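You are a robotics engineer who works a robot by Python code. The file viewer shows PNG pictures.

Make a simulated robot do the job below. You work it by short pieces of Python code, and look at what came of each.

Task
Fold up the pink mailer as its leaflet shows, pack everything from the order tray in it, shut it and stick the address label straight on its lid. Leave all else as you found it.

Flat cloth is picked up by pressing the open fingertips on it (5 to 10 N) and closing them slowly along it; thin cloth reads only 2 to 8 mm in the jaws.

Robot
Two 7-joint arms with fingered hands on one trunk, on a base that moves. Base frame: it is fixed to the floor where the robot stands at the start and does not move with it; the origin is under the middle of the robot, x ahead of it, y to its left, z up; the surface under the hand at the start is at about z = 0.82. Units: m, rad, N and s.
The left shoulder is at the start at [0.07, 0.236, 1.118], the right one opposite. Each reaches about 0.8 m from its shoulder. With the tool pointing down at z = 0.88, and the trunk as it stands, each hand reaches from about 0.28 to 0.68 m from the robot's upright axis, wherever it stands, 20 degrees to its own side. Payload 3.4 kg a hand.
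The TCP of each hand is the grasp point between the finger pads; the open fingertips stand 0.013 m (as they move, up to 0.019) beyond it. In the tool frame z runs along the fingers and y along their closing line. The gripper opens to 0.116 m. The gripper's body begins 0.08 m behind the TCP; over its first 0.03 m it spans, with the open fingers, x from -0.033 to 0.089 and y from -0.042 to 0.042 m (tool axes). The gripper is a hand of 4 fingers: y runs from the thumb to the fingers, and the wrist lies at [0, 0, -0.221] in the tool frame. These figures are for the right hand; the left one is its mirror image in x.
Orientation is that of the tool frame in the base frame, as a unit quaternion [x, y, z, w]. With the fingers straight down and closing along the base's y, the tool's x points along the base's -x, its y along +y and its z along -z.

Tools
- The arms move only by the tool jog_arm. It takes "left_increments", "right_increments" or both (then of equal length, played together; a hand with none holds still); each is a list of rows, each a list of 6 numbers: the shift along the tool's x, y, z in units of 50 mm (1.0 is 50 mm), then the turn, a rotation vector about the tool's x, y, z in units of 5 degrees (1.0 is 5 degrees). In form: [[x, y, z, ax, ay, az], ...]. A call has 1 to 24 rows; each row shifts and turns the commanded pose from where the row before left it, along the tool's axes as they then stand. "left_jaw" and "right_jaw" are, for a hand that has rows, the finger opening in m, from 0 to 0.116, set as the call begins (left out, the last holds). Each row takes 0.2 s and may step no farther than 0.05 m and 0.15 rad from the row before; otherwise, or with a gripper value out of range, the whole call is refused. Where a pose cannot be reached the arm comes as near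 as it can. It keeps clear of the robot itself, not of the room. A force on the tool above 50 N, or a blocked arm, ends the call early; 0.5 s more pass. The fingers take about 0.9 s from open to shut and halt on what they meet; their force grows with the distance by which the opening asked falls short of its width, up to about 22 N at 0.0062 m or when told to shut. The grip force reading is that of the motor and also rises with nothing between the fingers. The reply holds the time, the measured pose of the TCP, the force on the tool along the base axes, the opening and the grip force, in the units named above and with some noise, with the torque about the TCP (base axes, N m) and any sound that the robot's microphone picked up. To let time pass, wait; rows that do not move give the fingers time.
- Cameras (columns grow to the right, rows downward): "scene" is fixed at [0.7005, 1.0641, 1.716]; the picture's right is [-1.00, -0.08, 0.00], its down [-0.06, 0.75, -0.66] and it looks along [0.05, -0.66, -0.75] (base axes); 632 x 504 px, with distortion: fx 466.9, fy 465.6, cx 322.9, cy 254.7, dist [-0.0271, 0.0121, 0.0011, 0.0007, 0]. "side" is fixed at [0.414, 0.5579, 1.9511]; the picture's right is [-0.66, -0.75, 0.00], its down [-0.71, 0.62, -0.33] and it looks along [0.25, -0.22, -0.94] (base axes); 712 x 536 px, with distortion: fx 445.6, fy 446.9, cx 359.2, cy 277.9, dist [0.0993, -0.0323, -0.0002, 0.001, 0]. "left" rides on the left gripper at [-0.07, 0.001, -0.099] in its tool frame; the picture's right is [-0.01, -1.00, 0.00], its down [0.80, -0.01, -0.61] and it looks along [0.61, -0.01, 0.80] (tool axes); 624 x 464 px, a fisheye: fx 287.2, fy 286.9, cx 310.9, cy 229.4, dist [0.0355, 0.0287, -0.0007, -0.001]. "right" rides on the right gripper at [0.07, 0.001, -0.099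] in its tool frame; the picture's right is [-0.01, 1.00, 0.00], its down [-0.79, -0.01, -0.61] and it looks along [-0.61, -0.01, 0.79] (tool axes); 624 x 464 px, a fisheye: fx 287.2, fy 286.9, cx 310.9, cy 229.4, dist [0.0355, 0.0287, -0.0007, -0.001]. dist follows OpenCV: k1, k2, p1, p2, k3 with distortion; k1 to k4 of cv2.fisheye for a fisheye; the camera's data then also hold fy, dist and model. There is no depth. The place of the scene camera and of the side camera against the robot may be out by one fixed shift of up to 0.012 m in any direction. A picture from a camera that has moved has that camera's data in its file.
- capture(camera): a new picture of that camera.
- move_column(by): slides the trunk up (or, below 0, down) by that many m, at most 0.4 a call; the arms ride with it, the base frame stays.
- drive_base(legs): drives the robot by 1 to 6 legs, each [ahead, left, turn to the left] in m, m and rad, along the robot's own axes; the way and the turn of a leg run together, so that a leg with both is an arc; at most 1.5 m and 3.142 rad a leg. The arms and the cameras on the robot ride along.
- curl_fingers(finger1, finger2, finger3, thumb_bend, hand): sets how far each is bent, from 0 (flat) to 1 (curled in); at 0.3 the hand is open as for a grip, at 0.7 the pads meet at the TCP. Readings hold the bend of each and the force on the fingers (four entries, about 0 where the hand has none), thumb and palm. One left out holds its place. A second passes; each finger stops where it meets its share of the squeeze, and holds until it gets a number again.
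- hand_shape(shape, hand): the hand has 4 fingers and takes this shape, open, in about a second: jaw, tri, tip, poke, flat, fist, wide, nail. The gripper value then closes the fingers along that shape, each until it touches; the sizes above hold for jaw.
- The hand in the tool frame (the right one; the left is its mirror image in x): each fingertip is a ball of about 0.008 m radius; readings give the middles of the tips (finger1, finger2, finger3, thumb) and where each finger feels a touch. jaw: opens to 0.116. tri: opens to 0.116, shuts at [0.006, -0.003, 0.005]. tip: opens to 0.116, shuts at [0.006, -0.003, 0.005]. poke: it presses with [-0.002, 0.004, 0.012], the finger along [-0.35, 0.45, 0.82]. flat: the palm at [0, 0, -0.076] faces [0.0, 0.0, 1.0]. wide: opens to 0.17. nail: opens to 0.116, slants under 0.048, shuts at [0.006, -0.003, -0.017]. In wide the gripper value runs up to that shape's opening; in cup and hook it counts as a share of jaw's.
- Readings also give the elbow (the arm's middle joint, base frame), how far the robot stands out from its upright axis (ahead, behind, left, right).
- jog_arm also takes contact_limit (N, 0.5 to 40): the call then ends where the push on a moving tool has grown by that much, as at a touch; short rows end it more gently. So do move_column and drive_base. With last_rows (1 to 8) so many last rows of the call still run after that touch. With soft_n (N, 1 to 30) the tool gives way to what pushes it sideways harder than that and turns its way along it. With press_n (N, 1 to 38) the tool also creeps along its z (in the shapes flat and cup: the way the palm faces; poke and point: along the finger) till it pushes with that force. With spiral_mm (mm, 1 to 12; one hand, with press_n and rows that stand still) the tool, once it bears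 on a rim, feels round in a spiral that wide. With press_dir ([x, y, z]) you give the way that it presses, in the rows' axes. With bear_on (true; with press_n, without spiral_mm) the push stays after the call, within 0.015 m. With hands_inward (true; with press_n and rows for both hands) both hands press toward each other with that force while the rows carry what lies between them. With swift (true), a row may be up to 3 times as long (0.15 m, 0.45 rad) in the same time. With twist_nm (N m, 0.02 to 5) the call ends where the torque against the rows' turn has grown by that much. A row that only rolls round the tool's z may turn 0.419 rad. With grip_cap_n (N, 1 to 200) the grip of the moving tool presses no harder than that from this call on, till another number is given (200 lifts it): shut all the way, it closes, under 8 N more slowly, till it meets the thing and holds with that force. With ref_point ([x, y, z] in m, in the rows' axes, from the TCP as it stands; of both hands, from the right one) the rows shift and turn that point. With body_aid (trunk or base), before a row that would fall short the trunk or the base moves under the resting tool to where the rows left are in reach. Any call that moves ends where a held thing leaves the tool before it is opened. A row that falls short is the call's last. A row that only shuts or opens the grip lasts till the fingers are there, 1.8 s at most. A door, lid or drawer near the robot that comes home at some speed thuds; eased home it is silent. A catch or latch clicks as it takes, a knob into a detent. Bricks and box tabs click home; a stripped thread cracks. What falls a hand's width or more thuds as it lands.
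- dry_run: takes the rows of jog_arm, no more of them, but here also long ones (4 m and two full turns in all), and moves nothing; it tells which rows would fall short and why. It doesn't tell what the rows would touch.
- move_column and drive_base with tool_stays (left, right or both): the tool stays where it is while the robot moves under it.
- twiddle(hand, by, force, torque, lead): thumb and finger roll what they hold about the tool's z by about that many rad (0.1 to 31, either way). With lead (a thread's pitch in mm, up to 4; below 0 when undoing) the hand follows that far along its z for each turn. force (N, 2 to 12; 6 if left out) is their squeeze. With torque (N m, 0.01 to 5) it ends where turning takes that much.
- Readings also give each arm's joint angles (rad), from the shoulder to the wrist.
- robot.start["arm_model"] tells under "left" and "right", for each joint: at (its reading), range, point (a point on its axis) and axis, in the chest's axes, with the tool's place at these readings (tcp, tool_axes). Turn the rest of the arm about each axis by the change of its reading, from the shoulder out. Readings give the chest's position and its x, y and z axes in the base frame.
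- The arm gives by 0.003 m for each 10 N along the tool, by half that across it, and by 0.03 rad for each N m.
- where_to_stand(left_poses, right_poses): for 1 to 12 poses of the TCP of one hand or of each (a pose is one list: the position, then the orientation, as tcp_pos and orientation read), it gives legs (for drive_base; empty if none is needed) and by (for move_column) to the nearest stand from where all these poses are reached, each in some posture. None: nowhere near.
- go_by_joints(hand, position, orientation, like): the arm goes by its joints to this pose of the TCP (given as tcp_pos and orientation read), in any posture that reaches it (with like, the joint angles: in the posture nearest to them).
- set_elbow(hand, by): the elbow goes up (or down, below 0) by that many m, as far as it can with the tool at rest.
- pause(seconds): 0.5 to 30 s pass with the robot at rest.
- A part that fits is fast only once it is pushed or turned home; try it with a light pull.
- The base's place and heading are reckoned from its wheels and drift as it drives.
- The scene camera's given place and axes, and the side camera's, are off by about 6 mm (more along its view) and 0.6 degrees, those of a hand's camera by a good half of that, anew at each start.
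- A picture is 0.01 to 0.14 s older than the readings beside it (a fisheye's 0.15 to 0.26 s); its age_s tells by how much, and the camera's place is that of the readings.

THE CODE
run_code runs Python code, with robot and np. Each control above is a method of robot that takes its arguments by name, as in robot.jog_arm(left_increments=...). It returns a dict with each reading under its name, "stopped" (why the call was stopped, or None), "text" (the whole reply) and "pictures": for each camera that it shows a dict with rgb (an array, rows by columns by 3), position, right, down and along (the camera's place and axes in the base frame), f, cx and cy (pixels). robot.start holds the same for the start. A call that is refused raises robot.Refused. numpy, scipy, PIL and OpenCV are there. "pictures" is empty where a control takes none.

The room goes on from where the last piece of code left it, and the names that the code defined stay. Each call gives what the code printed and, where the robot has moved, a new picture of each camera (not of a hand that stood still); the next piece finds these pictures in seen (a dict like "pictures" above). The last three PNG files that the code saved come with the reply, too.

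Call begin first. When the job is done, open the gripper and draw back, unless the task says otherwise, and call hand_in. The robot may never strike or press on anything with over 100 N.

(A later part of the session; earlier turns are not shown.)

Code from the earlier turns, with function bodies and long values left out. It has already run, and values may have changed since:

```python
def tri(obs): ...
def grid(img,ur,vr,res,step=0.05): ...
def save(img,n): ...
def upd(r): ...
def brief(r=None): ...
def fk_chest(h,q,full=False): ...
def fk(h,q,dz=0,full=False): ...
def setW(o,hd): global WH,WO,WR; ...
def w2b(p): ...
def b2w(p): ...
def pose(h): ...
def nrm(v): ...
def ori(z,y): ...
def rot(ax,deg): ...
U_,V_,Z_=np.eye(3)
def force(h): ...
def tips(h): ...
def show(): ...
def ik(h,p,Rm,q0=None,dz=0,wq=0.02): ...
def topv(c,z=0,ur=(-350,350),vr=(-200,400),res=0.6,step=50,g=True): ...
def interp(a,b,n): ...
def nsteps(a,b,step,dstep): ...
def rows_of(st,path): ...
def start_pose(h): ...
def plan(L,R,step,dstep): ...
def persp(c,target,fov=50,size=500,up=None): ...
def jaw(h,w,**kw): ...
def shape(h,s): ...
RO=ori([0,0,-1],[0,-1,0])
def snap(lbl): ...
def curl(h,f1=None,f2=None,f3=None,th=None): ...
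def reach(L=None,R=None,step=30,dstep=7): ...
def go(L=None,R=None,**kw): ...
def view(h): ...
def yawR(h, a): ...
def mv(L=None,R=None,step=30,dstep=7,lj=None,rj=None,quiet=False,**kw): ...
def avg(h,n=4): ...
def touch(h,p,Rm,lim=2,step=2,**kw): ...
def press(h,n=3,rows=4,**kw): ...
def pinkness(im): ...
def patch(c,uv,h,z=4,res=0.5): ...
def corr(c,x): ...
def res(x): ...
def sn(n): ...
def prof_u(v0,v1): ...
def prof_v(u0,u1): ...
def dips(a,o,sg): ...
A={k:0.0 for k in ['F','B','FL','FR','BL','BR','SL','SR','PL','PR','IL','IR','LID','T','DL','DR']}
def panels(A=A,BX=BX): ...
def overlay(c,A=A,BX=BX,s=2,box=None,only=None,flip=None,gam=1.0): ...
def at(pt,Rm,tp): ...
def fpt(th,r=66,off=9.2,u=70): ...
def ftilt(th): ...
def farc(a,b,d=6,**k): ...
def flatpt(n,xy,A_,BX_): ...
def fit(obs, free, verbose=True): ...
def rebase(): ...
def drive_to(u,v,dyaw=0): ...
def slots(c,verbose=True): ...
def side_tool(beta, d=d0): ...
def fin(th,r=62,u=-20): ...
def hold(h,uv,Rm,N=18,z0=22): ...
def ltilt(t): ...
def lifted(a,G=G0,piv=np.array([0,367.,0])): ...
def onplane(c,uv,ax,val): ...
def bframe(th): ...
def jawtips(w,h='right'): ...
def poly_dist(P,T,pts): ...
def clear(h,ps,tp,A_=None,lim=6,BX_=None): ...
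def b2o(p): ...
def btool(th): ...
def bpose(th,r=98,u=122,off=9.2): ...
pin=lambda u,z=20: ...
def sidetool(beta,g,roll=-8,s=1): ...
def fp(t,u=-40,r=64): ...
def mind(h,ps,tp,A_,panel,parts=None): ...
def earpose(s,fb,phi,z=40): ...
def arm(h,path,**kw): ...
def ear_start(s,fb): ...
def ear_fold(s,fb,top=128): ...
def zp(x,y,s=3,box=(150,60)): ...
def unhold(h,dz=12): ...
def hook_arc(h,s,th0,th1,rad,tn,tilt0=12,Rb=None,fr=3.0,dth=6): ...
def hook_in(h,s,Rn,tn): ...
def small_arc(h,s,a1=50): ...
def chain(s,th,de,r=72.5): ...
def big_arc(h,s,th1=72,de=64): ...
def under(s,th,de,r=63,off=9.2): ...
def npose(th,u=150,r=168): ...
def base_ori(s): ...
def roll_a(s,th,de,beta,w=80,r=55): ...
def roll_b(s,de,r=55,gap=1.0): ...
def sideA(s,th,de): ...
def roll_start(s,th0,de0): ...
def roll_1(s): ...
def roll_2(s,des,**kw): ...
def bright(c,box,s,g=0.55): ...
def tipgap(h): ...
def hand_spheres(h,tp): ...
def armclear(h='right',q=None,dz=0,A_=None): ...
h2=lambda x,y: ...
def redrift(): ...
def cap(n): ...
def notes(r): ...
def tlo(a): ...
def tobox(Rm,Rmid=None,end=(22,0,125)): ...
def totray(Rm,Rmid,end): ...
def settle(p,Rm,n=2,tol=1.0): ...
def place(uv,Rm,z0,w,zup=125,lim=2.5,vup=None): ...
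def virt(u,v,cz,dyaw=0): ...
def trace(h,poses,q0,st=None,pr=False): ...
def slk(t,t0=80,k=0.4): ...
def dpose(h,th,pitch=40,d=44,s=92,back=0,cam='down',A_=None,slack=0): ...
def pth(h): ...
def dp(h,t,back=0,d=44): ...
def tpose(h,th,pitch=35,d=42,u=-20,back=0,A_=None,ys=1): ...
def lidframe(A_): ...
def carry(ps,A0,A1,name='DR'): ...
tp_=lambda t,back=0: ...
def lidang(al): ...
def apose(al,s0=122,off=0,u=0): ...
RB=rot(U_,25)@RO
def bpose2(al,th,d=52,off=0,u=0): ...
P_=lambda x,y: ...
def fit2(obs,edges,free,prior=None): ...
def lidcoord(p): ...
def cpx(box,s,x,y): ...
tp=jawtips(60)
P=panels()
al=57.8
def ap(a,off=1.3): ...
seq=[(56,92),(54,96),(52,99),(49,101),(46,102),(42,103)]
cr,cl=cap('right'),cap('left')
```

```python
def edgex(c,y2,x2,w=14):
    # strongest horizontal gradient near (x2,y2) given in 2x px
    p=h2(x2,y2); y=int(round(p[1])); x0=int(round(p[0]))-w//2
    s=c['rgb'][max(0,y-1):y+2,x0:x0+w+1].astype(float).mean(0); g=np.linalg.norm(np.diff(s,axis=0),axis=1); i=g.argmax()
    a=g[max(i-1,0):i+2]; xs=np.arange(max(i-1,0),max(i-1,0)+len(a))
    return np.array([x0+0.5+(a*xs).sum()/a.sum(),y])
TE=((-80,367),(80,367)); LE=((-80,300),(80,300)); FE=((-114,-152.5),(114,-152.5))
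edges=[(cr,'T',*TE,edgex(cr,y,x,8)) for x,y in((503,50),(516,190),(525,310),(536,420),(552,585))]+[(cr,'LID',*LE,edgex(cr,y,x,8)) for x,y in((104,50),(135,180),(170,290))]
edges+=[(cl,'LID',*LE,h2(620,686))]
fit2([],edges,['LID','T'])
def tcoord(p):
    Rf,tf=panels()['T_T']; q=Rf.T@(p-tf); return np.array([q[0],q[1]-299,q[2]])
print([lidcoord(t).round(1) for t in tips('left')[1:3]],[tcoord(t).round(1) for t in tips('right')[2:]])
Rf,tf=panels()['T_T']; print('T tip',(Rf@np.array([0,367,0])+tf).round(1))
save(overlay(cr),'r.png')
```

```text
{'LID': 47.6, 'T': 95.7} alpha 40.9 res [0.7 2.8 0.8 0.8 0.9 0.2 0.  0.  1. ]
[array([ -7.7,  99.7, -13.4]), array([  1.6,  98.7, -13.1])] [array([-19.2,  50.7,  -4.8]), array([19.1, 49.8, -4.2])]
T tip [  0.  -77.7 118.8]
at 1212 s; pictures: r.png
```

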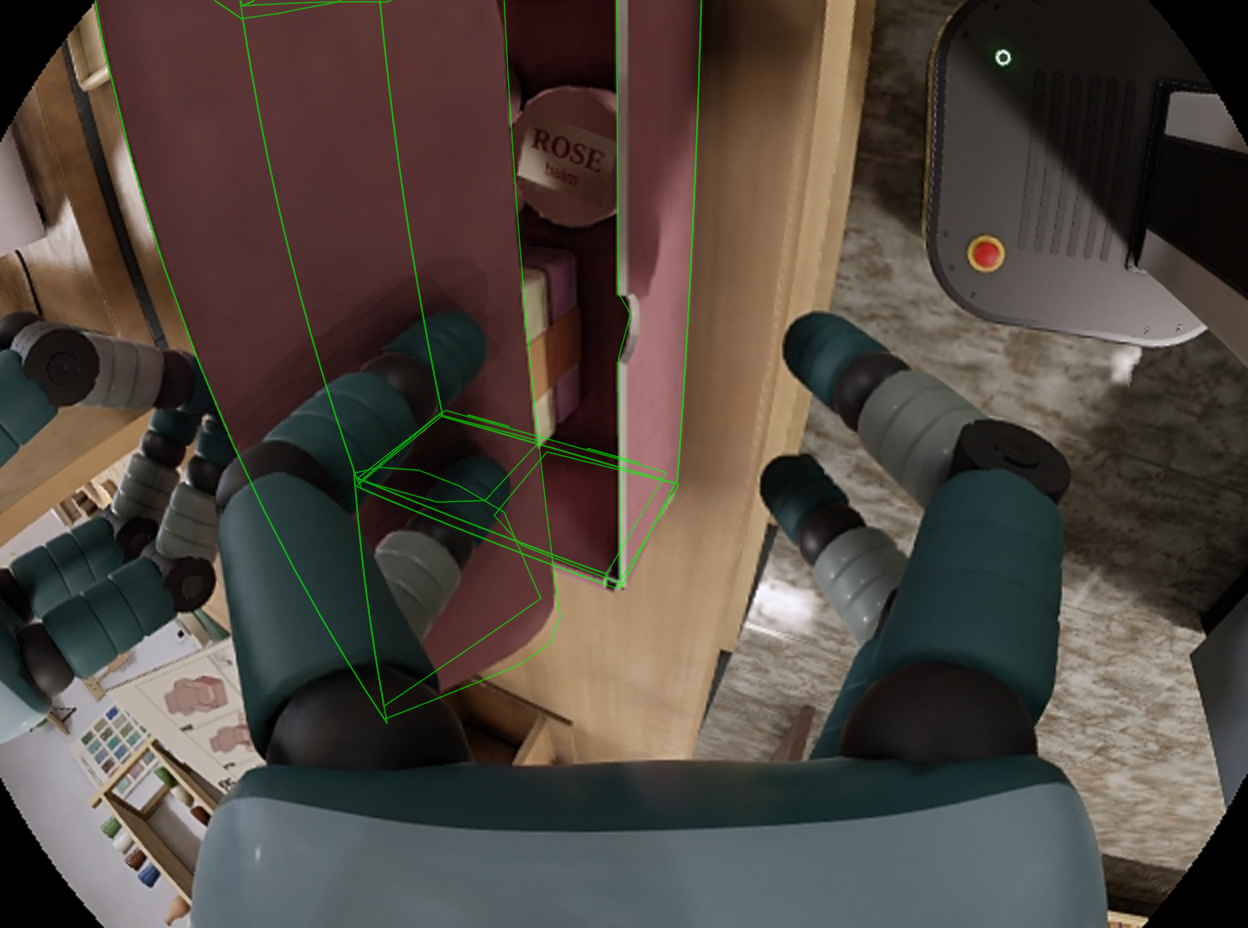

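```python
seq=[(39,104),(36,105.5),(33,106.5),(31,107)]
r=go(L=[ap(a,1.0) for a,t in seq],R=[bpose2(a,t,51,-1) for a,t in seq],step=5,dstep=2)
r=upd(robot.pause(seconds=0.6)); print(force('left'),force('right'))
A['T']=104; A['LID']=lidang(30)
cr,cl=cap('right'),cap('left')
print([lidcoord(t).round(1) for t in tips('left')[1:3]],[tcoord(t).round(1) for t in tips('right')[2:]],tips('right')[2:].round(1))
save(overlay(cr,only=['F','T','LID','base','PL','PR']),'r.png'); save(overlay(cl,only=['LID','B']),'l.png'); save(bright(cap('side'),(370,220,510,350),7,0.8),'sc.png')
```

```text
l p [ -2.7  16.1 138.8] err [ 0.3  0.8 -0.2] 0.5deg F [-0.2  1.1  1.9] w 0.0 ff [0.0, 0.1, 0.1, 0.0, 0.0, 0.1] q [ 1.57  0.25 -1.61  1.64 -1.58  1.53 -0.3 ]
  r p [   1.2 -111.6   92.8] err [ 1.2 -0.9 -1.6] 0.2deg F [-0.9 -1.7  0.5] w 59.6 ff [0.0, 0.0, 0.3, 0.0, 2.1, 0.1] q [ 1.6   0.16 -1.88  2.29 -2.08  1.61  2.31]
[0.0032 1.2649 0.2   ] [ 0.721 -2.5    1.3  ]
[array([ -7.2,  96.7, -13.1]), array([  1. ,  95.9, -13.5])] [array([-17.6,  49.6,  -6.7]), array([20.9, 50.5, -5.6])] [[-17.6 -75.4 105.4]
 [ 20.9 -74.6 104.2]]
at 1214 s; pictures: scene, right, left, side, r.png, l.png, sc.png
```

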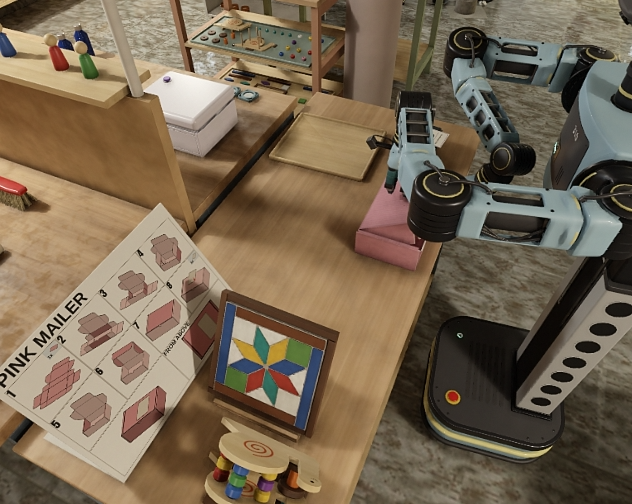

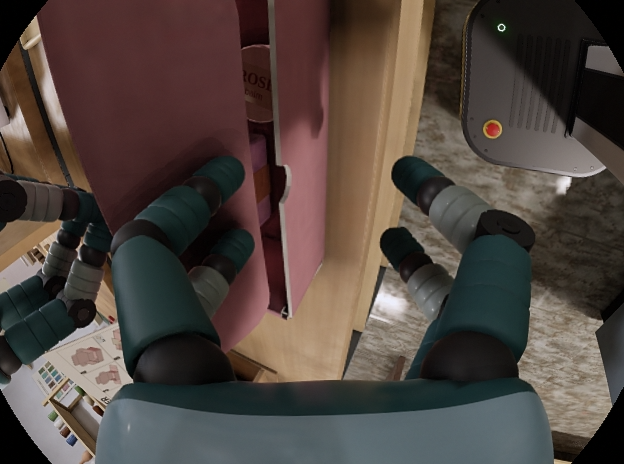

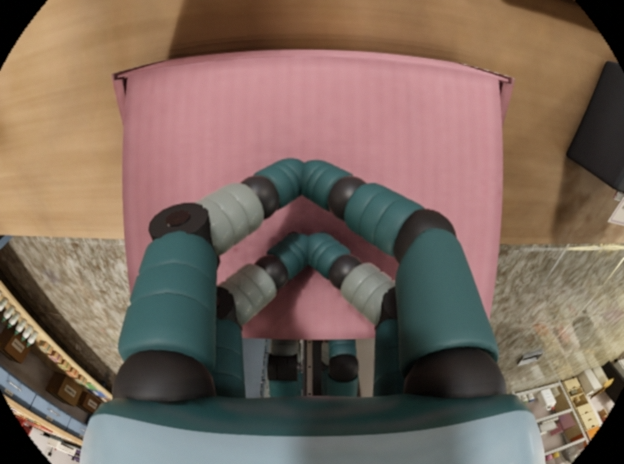

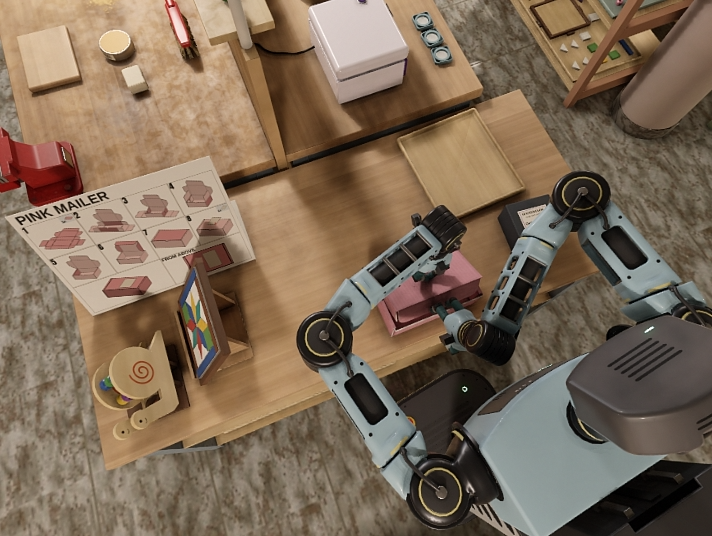

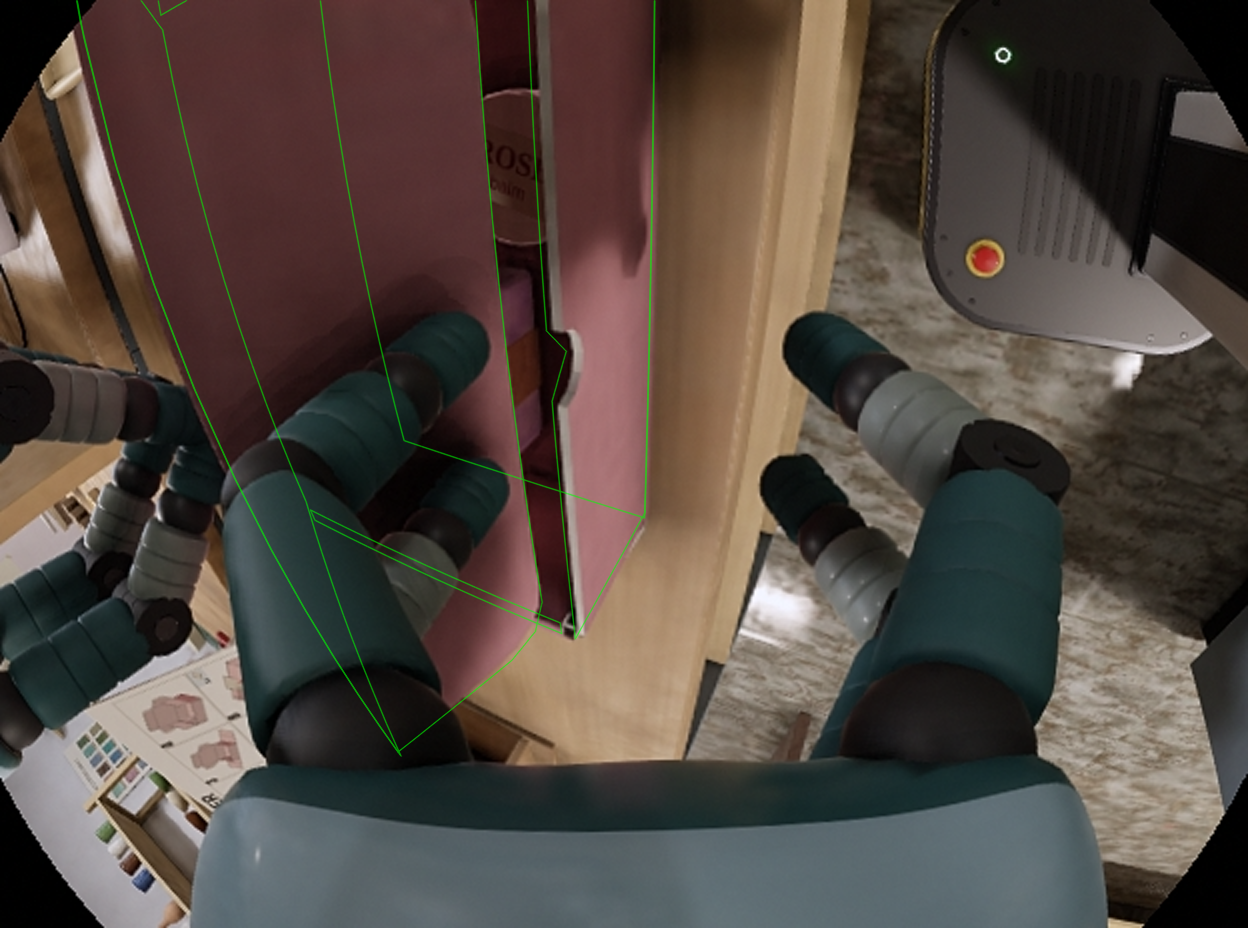

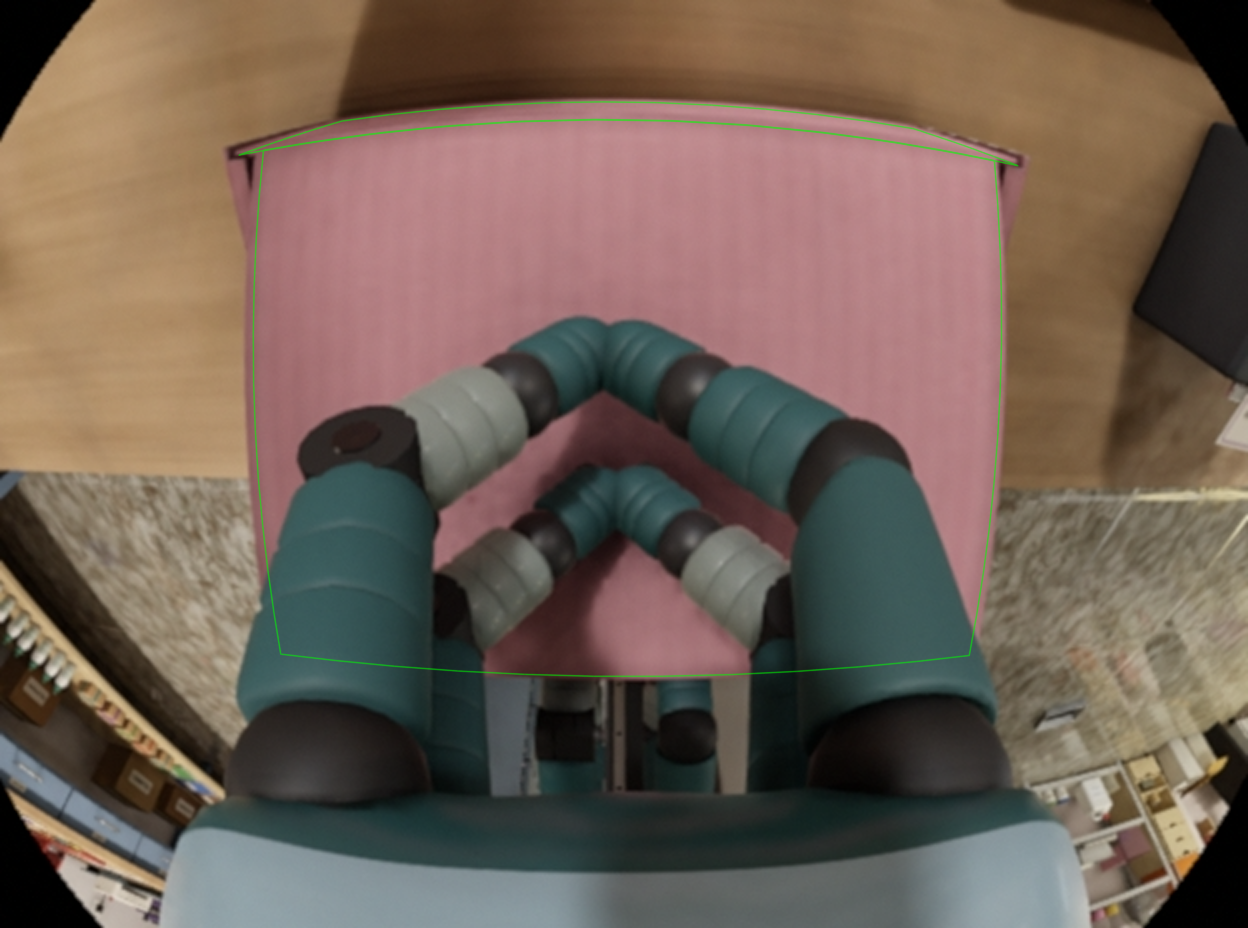

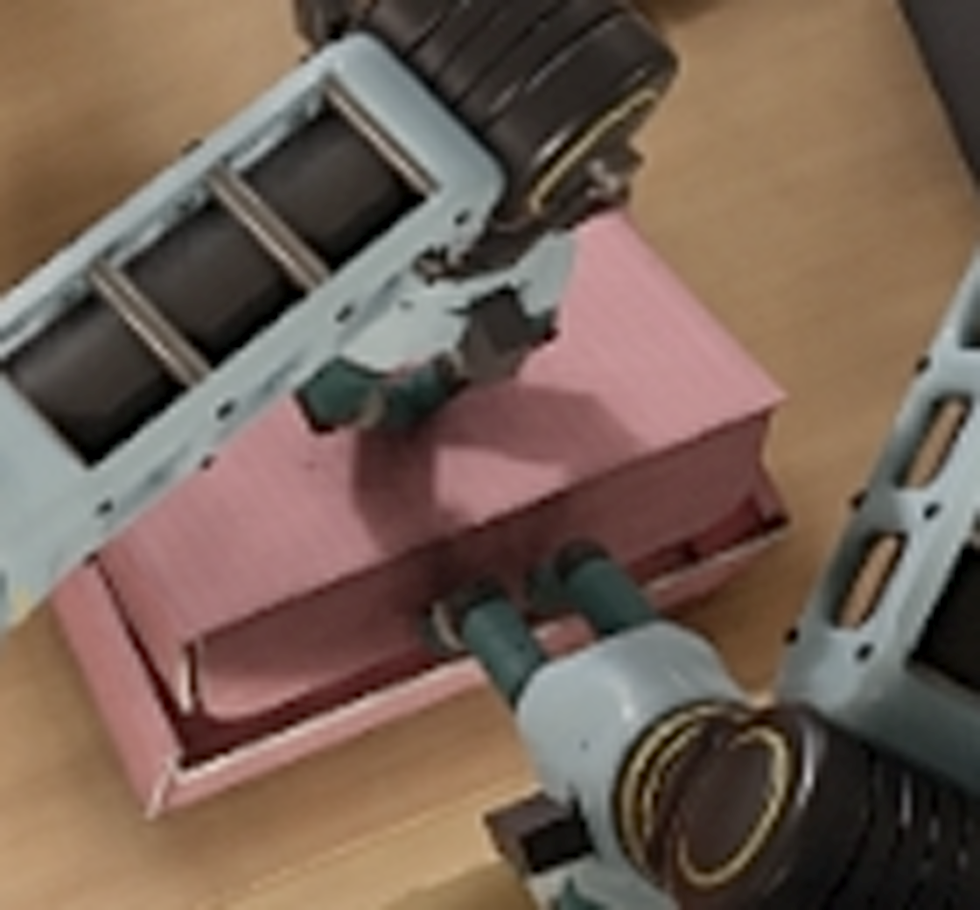

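```python
seq=[(28.5,106.5,51),(26,106,50),(24,105.5,48.5)]
for a,t,d in seq[-1:]:
    print(clear('right',bpose2(a,t,d,-1),jawtips(60),{'LID':lidang(a),'T':t},lim=8))
r=go(L=[ap(a,0.5) for a,t,d in seq],R=[bpose2(a,t,d,-1) for a,t,d in seq],step=4,dstep=2)
r=upd(robot.pause(seconds=0.6)); print(force('left'),force('right'))
A['T']=103; A['LID']=lidang(23.5)
cr,cl=cap('right'),cap('left')
print([lidcoord(t).round(1) for t in tips('left')[1:3]],[tcoord(t).round(1) for t in tips('right')[2:]],tips('right')[2:].round(1))
save(overlay(cr,only=['LID','base']),'r.png'); save(bright(cap('side'),(370,220,510,350),7,0.8),'sc.png')
```

```text
{'f3tip-F': 4, 'thtip-F': 4, 'f3tip-T': -1, 'f3dist-T': 1, 'thtip-T': -1, 'thdist-T': 1}
  l p [ -4.2   9.6 128.7] err [-1.2  0.2  0.5] 0.2deg F [0.4 2.1 1.7] w 0.0 ff [0.1, 0.1, 0.0, 0.0, 0.1, 0.0] q [ 1.55  0.26 -1.62  1.65 -1.59  1.52 -0.3 ]
  r p [  -0.7 -113.3   79.8] err [-0.7  0.9  0.8] 0.5deg F [-0.9 -2.6 -0.1] w 59.9 ff [0.1, 0.0, 0.5, 0.0, 1.6, 0.0] q [ 1.58  0.14 -1.92  2.27 -2.12  1.6   2.32]
[-0.1867  1.2021  1.4   ] [ 0.9398 -3.4809  0.1   ]
[array([ -8.9,  96.6, -11.9]), array([  0.2,  95.9, -12.1])] [array([-19.2,  47. ,  -5.3]), array([17.3, 45.7, -5.7])] [[-19.2 -76.7  90.9]
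 [ 17.3 -76.9  92.2]]
at 1217 s; pictures: scene, right, left, side, r.png, sc.png
```

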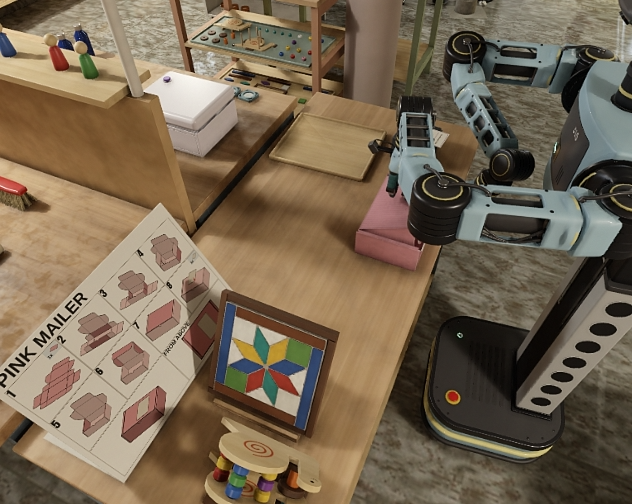

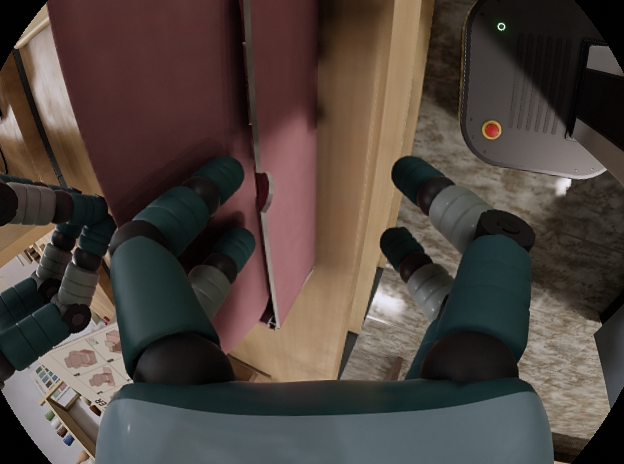

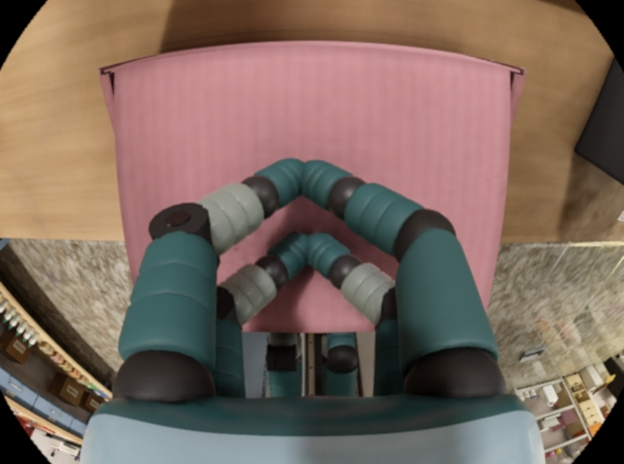

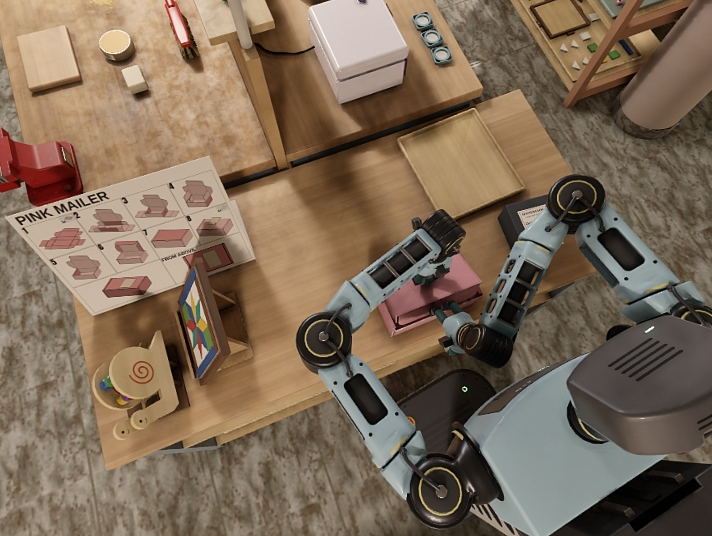

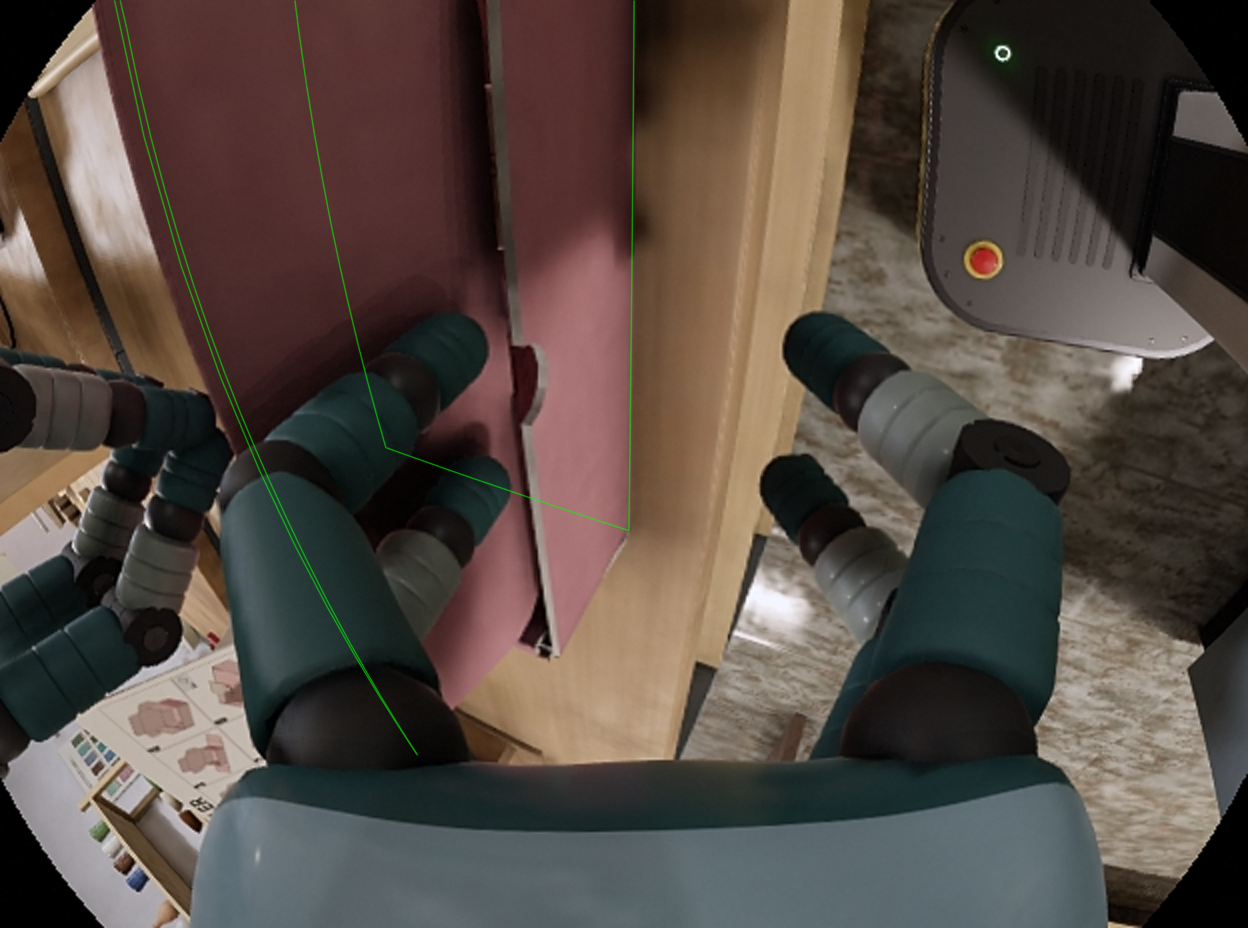

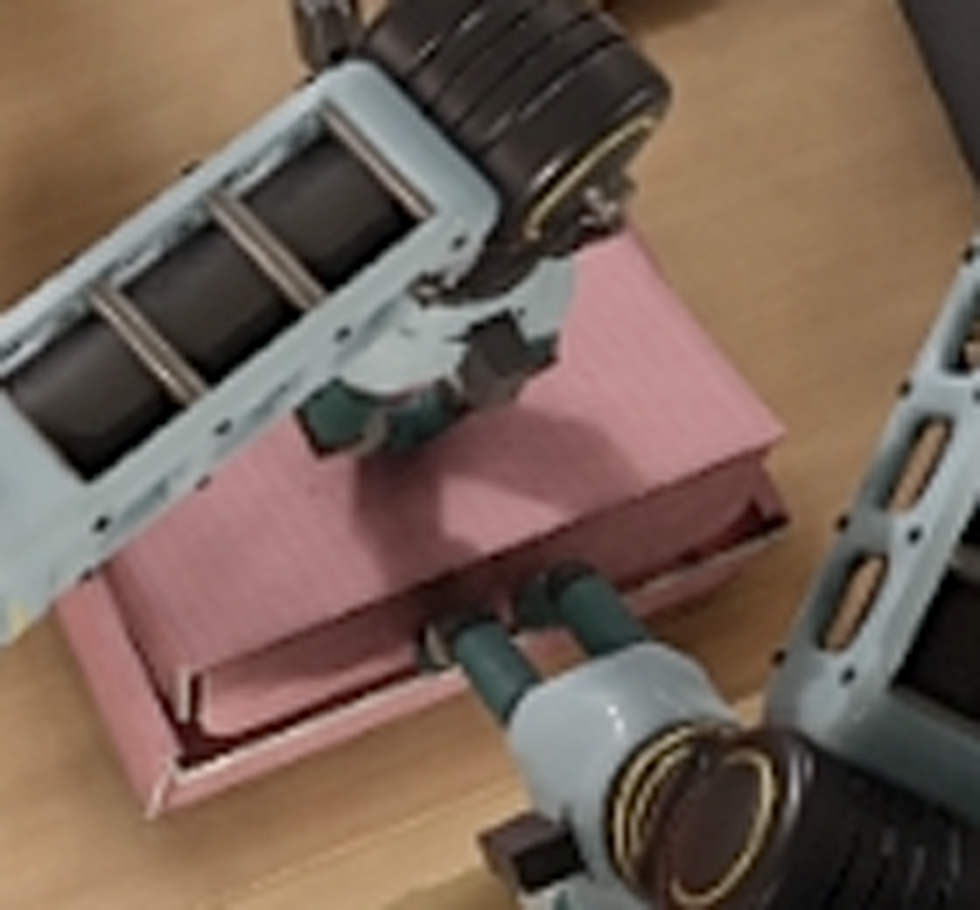

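```python
pB,RBm=start_pose('right')
seq=[(22,-1,-2),(20,-2.5,-3),(18,-4,-3)]
r=go(L=[ap(a,0.5) for a,dv,dz in seq],R=[(pB+[0,dv,dz],RB) for a,dv,dz in seq],step=4,dstep=2)
save(bright(cap('right'),(100,0,400,400),3,0.8),'r0.png')
r=go(R=[(pB+[0,-14,-2],RB),(pB+[0,-25,2],RB)],step=4)
r=upd(robot.pause(seconds=0.6)); print(force('left'),force('right'))
A['T']=101; A['LID']=lidang(18)
cr,cl=cap('right'),cap('left')
save(overlay(cr,only=['LID','base']),'r.png'); save(bright(cap('side'),(370,220,510,350),7,0.8),'sc.png')
```

```text
l p [ -2.6   5.6 119.8] err [ 0.4 -0.1  0.8] 0.2deg F [-1.   2.4  1.5] w 0.0 ff [0.0, 0.0, 0.1, 0.1, 0.0, 0.0] q [ 1.54  0.26 -1.63  1.66 -1.61  1.5  -0.29]
  r p [  -2.4 -117.5   76.7] err [-2.  -0.2  0. ] 0.3deg F [-0.8 -2.3 -0.4] w 59.6 ff [0.0, 0.0, 0.1, 0.0, 1.9, 0.0] q [ 1.57  0.13 -1.92  2.27 -2.13  1.6   2.33]
  r p [  -0.  -137.2   80.9] err [ 0.4  1.  -0.8] 0.3deg F [ 0.   0.2 -0.3] w 59.9 ff [0.0, 0.1, 0.0, 0.0, 0.1, 0.1] q [ 1.56  0.09 -1.91  2.31 -2.11  1.66  2.4 ]
[-1.2005  0.4458  2.2   ] [ 0.8207 -0.5713  0.4   ]
at 1220 s; pictures: scene, right, left, side, r0.png, r.png, sc.png
```

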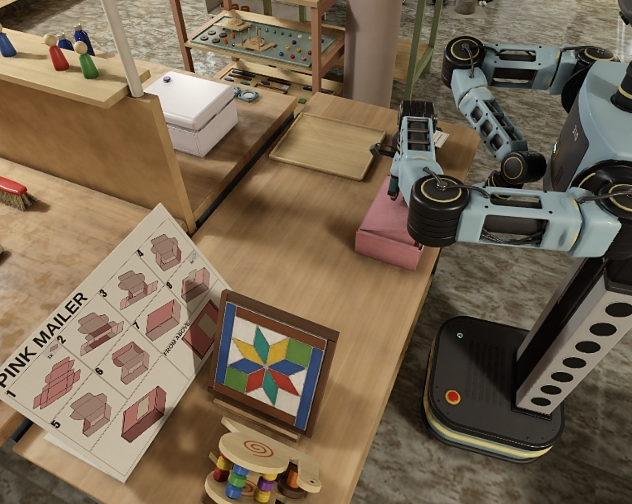

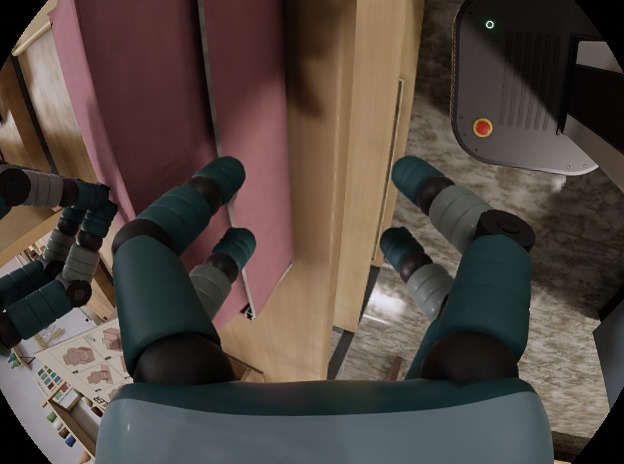

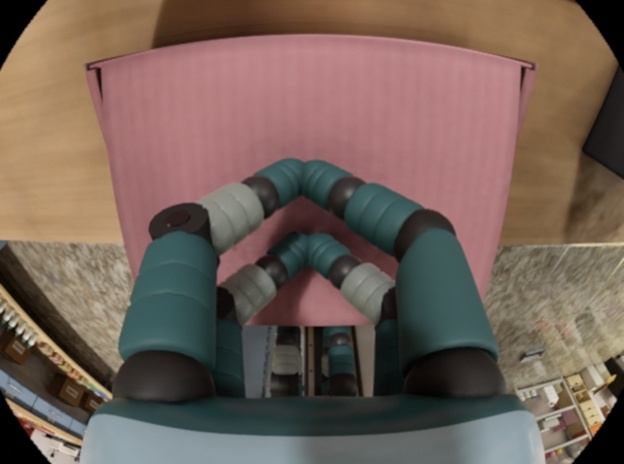

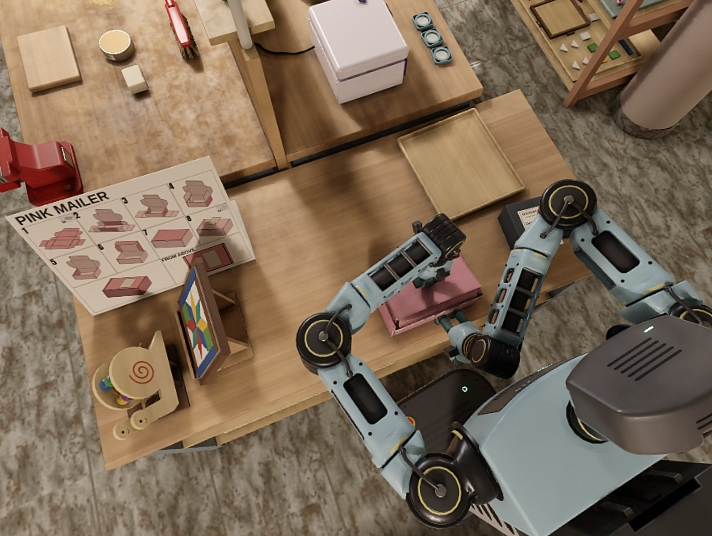

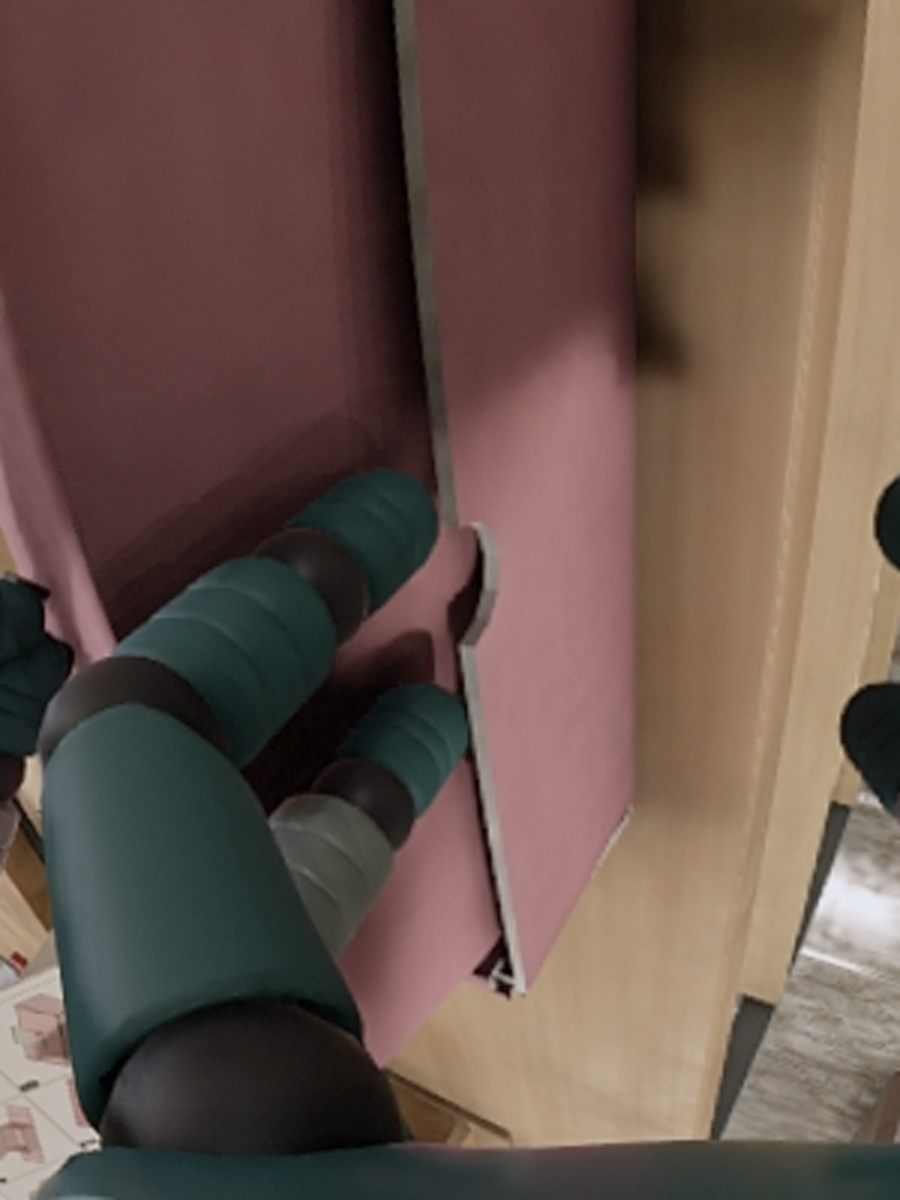

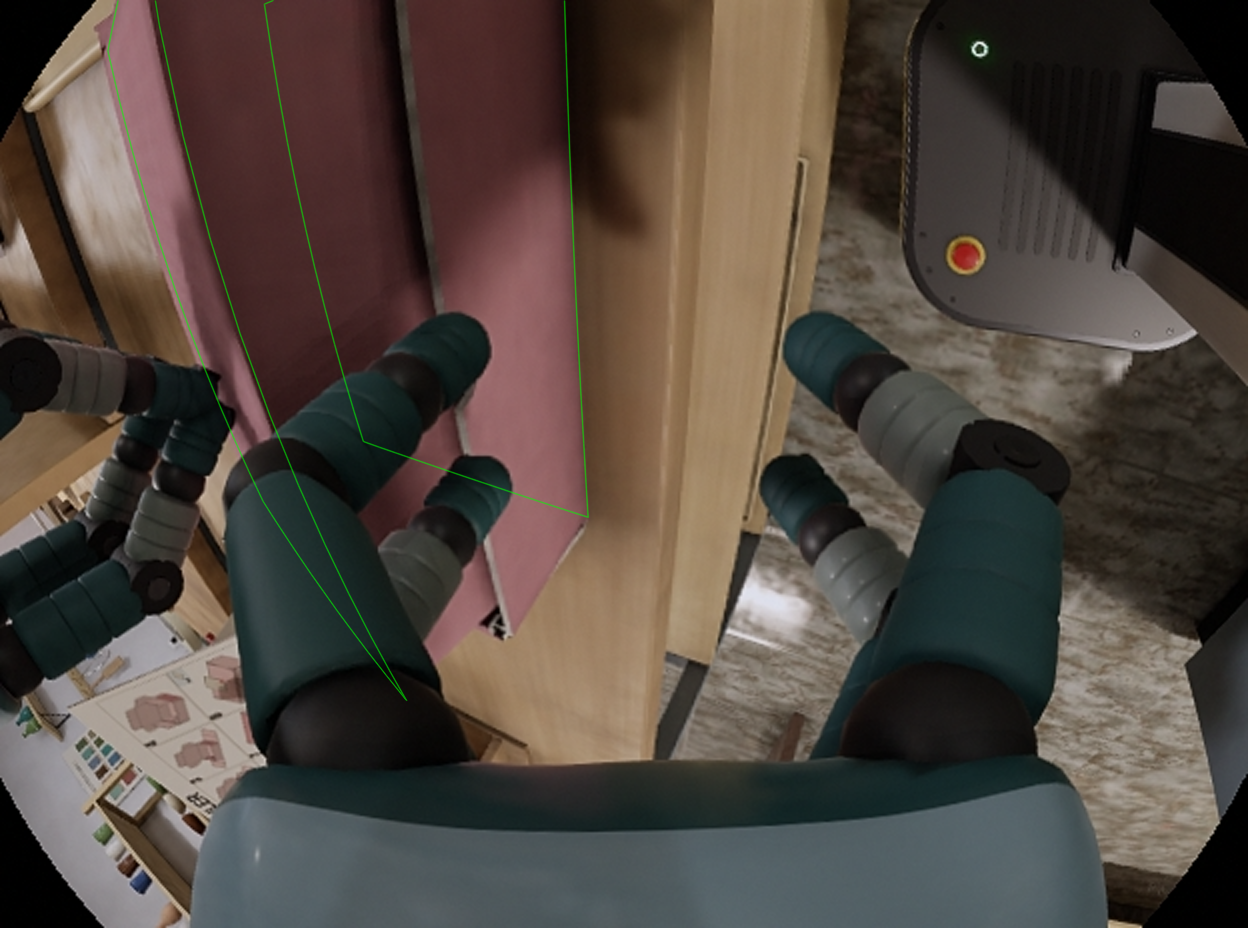

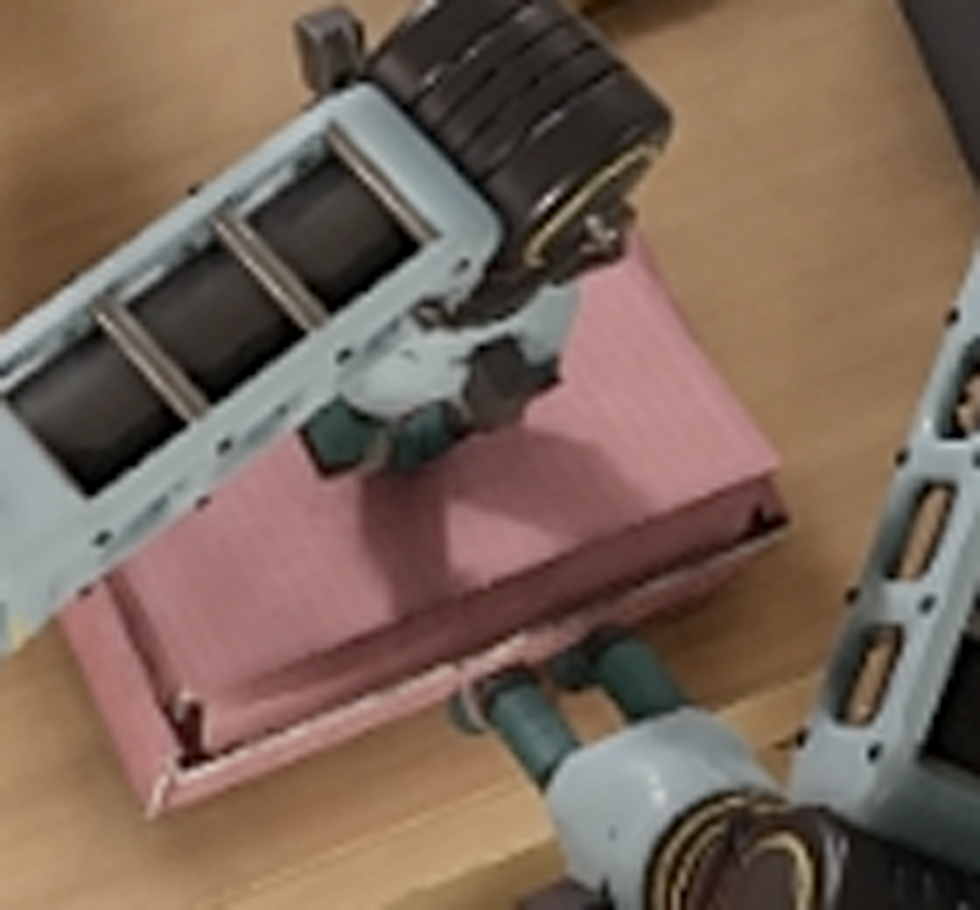

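```python
r=go(L=[ap(a,0.0) for a in (15,12,9,6,4)],step=4,dstep=2,contact_limit=10)
r=upd(robot.pause(seconds=0.6)); print(force('left'),force('right'))
A['T']=92; A['LID']=lidang(4)
cr,cl=cap('right'),cap('left')
save(overlay(cr,only=['LID','base','F']),'r.png'); save(bright(cap('side'),(370,220,510,350),7,0.8),'sc.png'); save(bright(cap('scene'),(330,160,460,290),7,0.8),'sc2.png')
```

```text
l p [-2.1  1.2 95.5] err [ 0.9  0.3 -0.5] 0.5deg F [0.3 0.4 3.2] w 0.0 ff [0.0, 0.1, 0.1, 0.0, 0.0, 0.0] q [ 1.5   0.26 -1.67  1.67 -1.65  1.47 -0.27]
[ 0.284  -0.2221  2.    ] [-0.284   0.2221 -0.1   ]
at 1223 s; pictures: scene, left, side, r.png, sc.png, sc2.png
```

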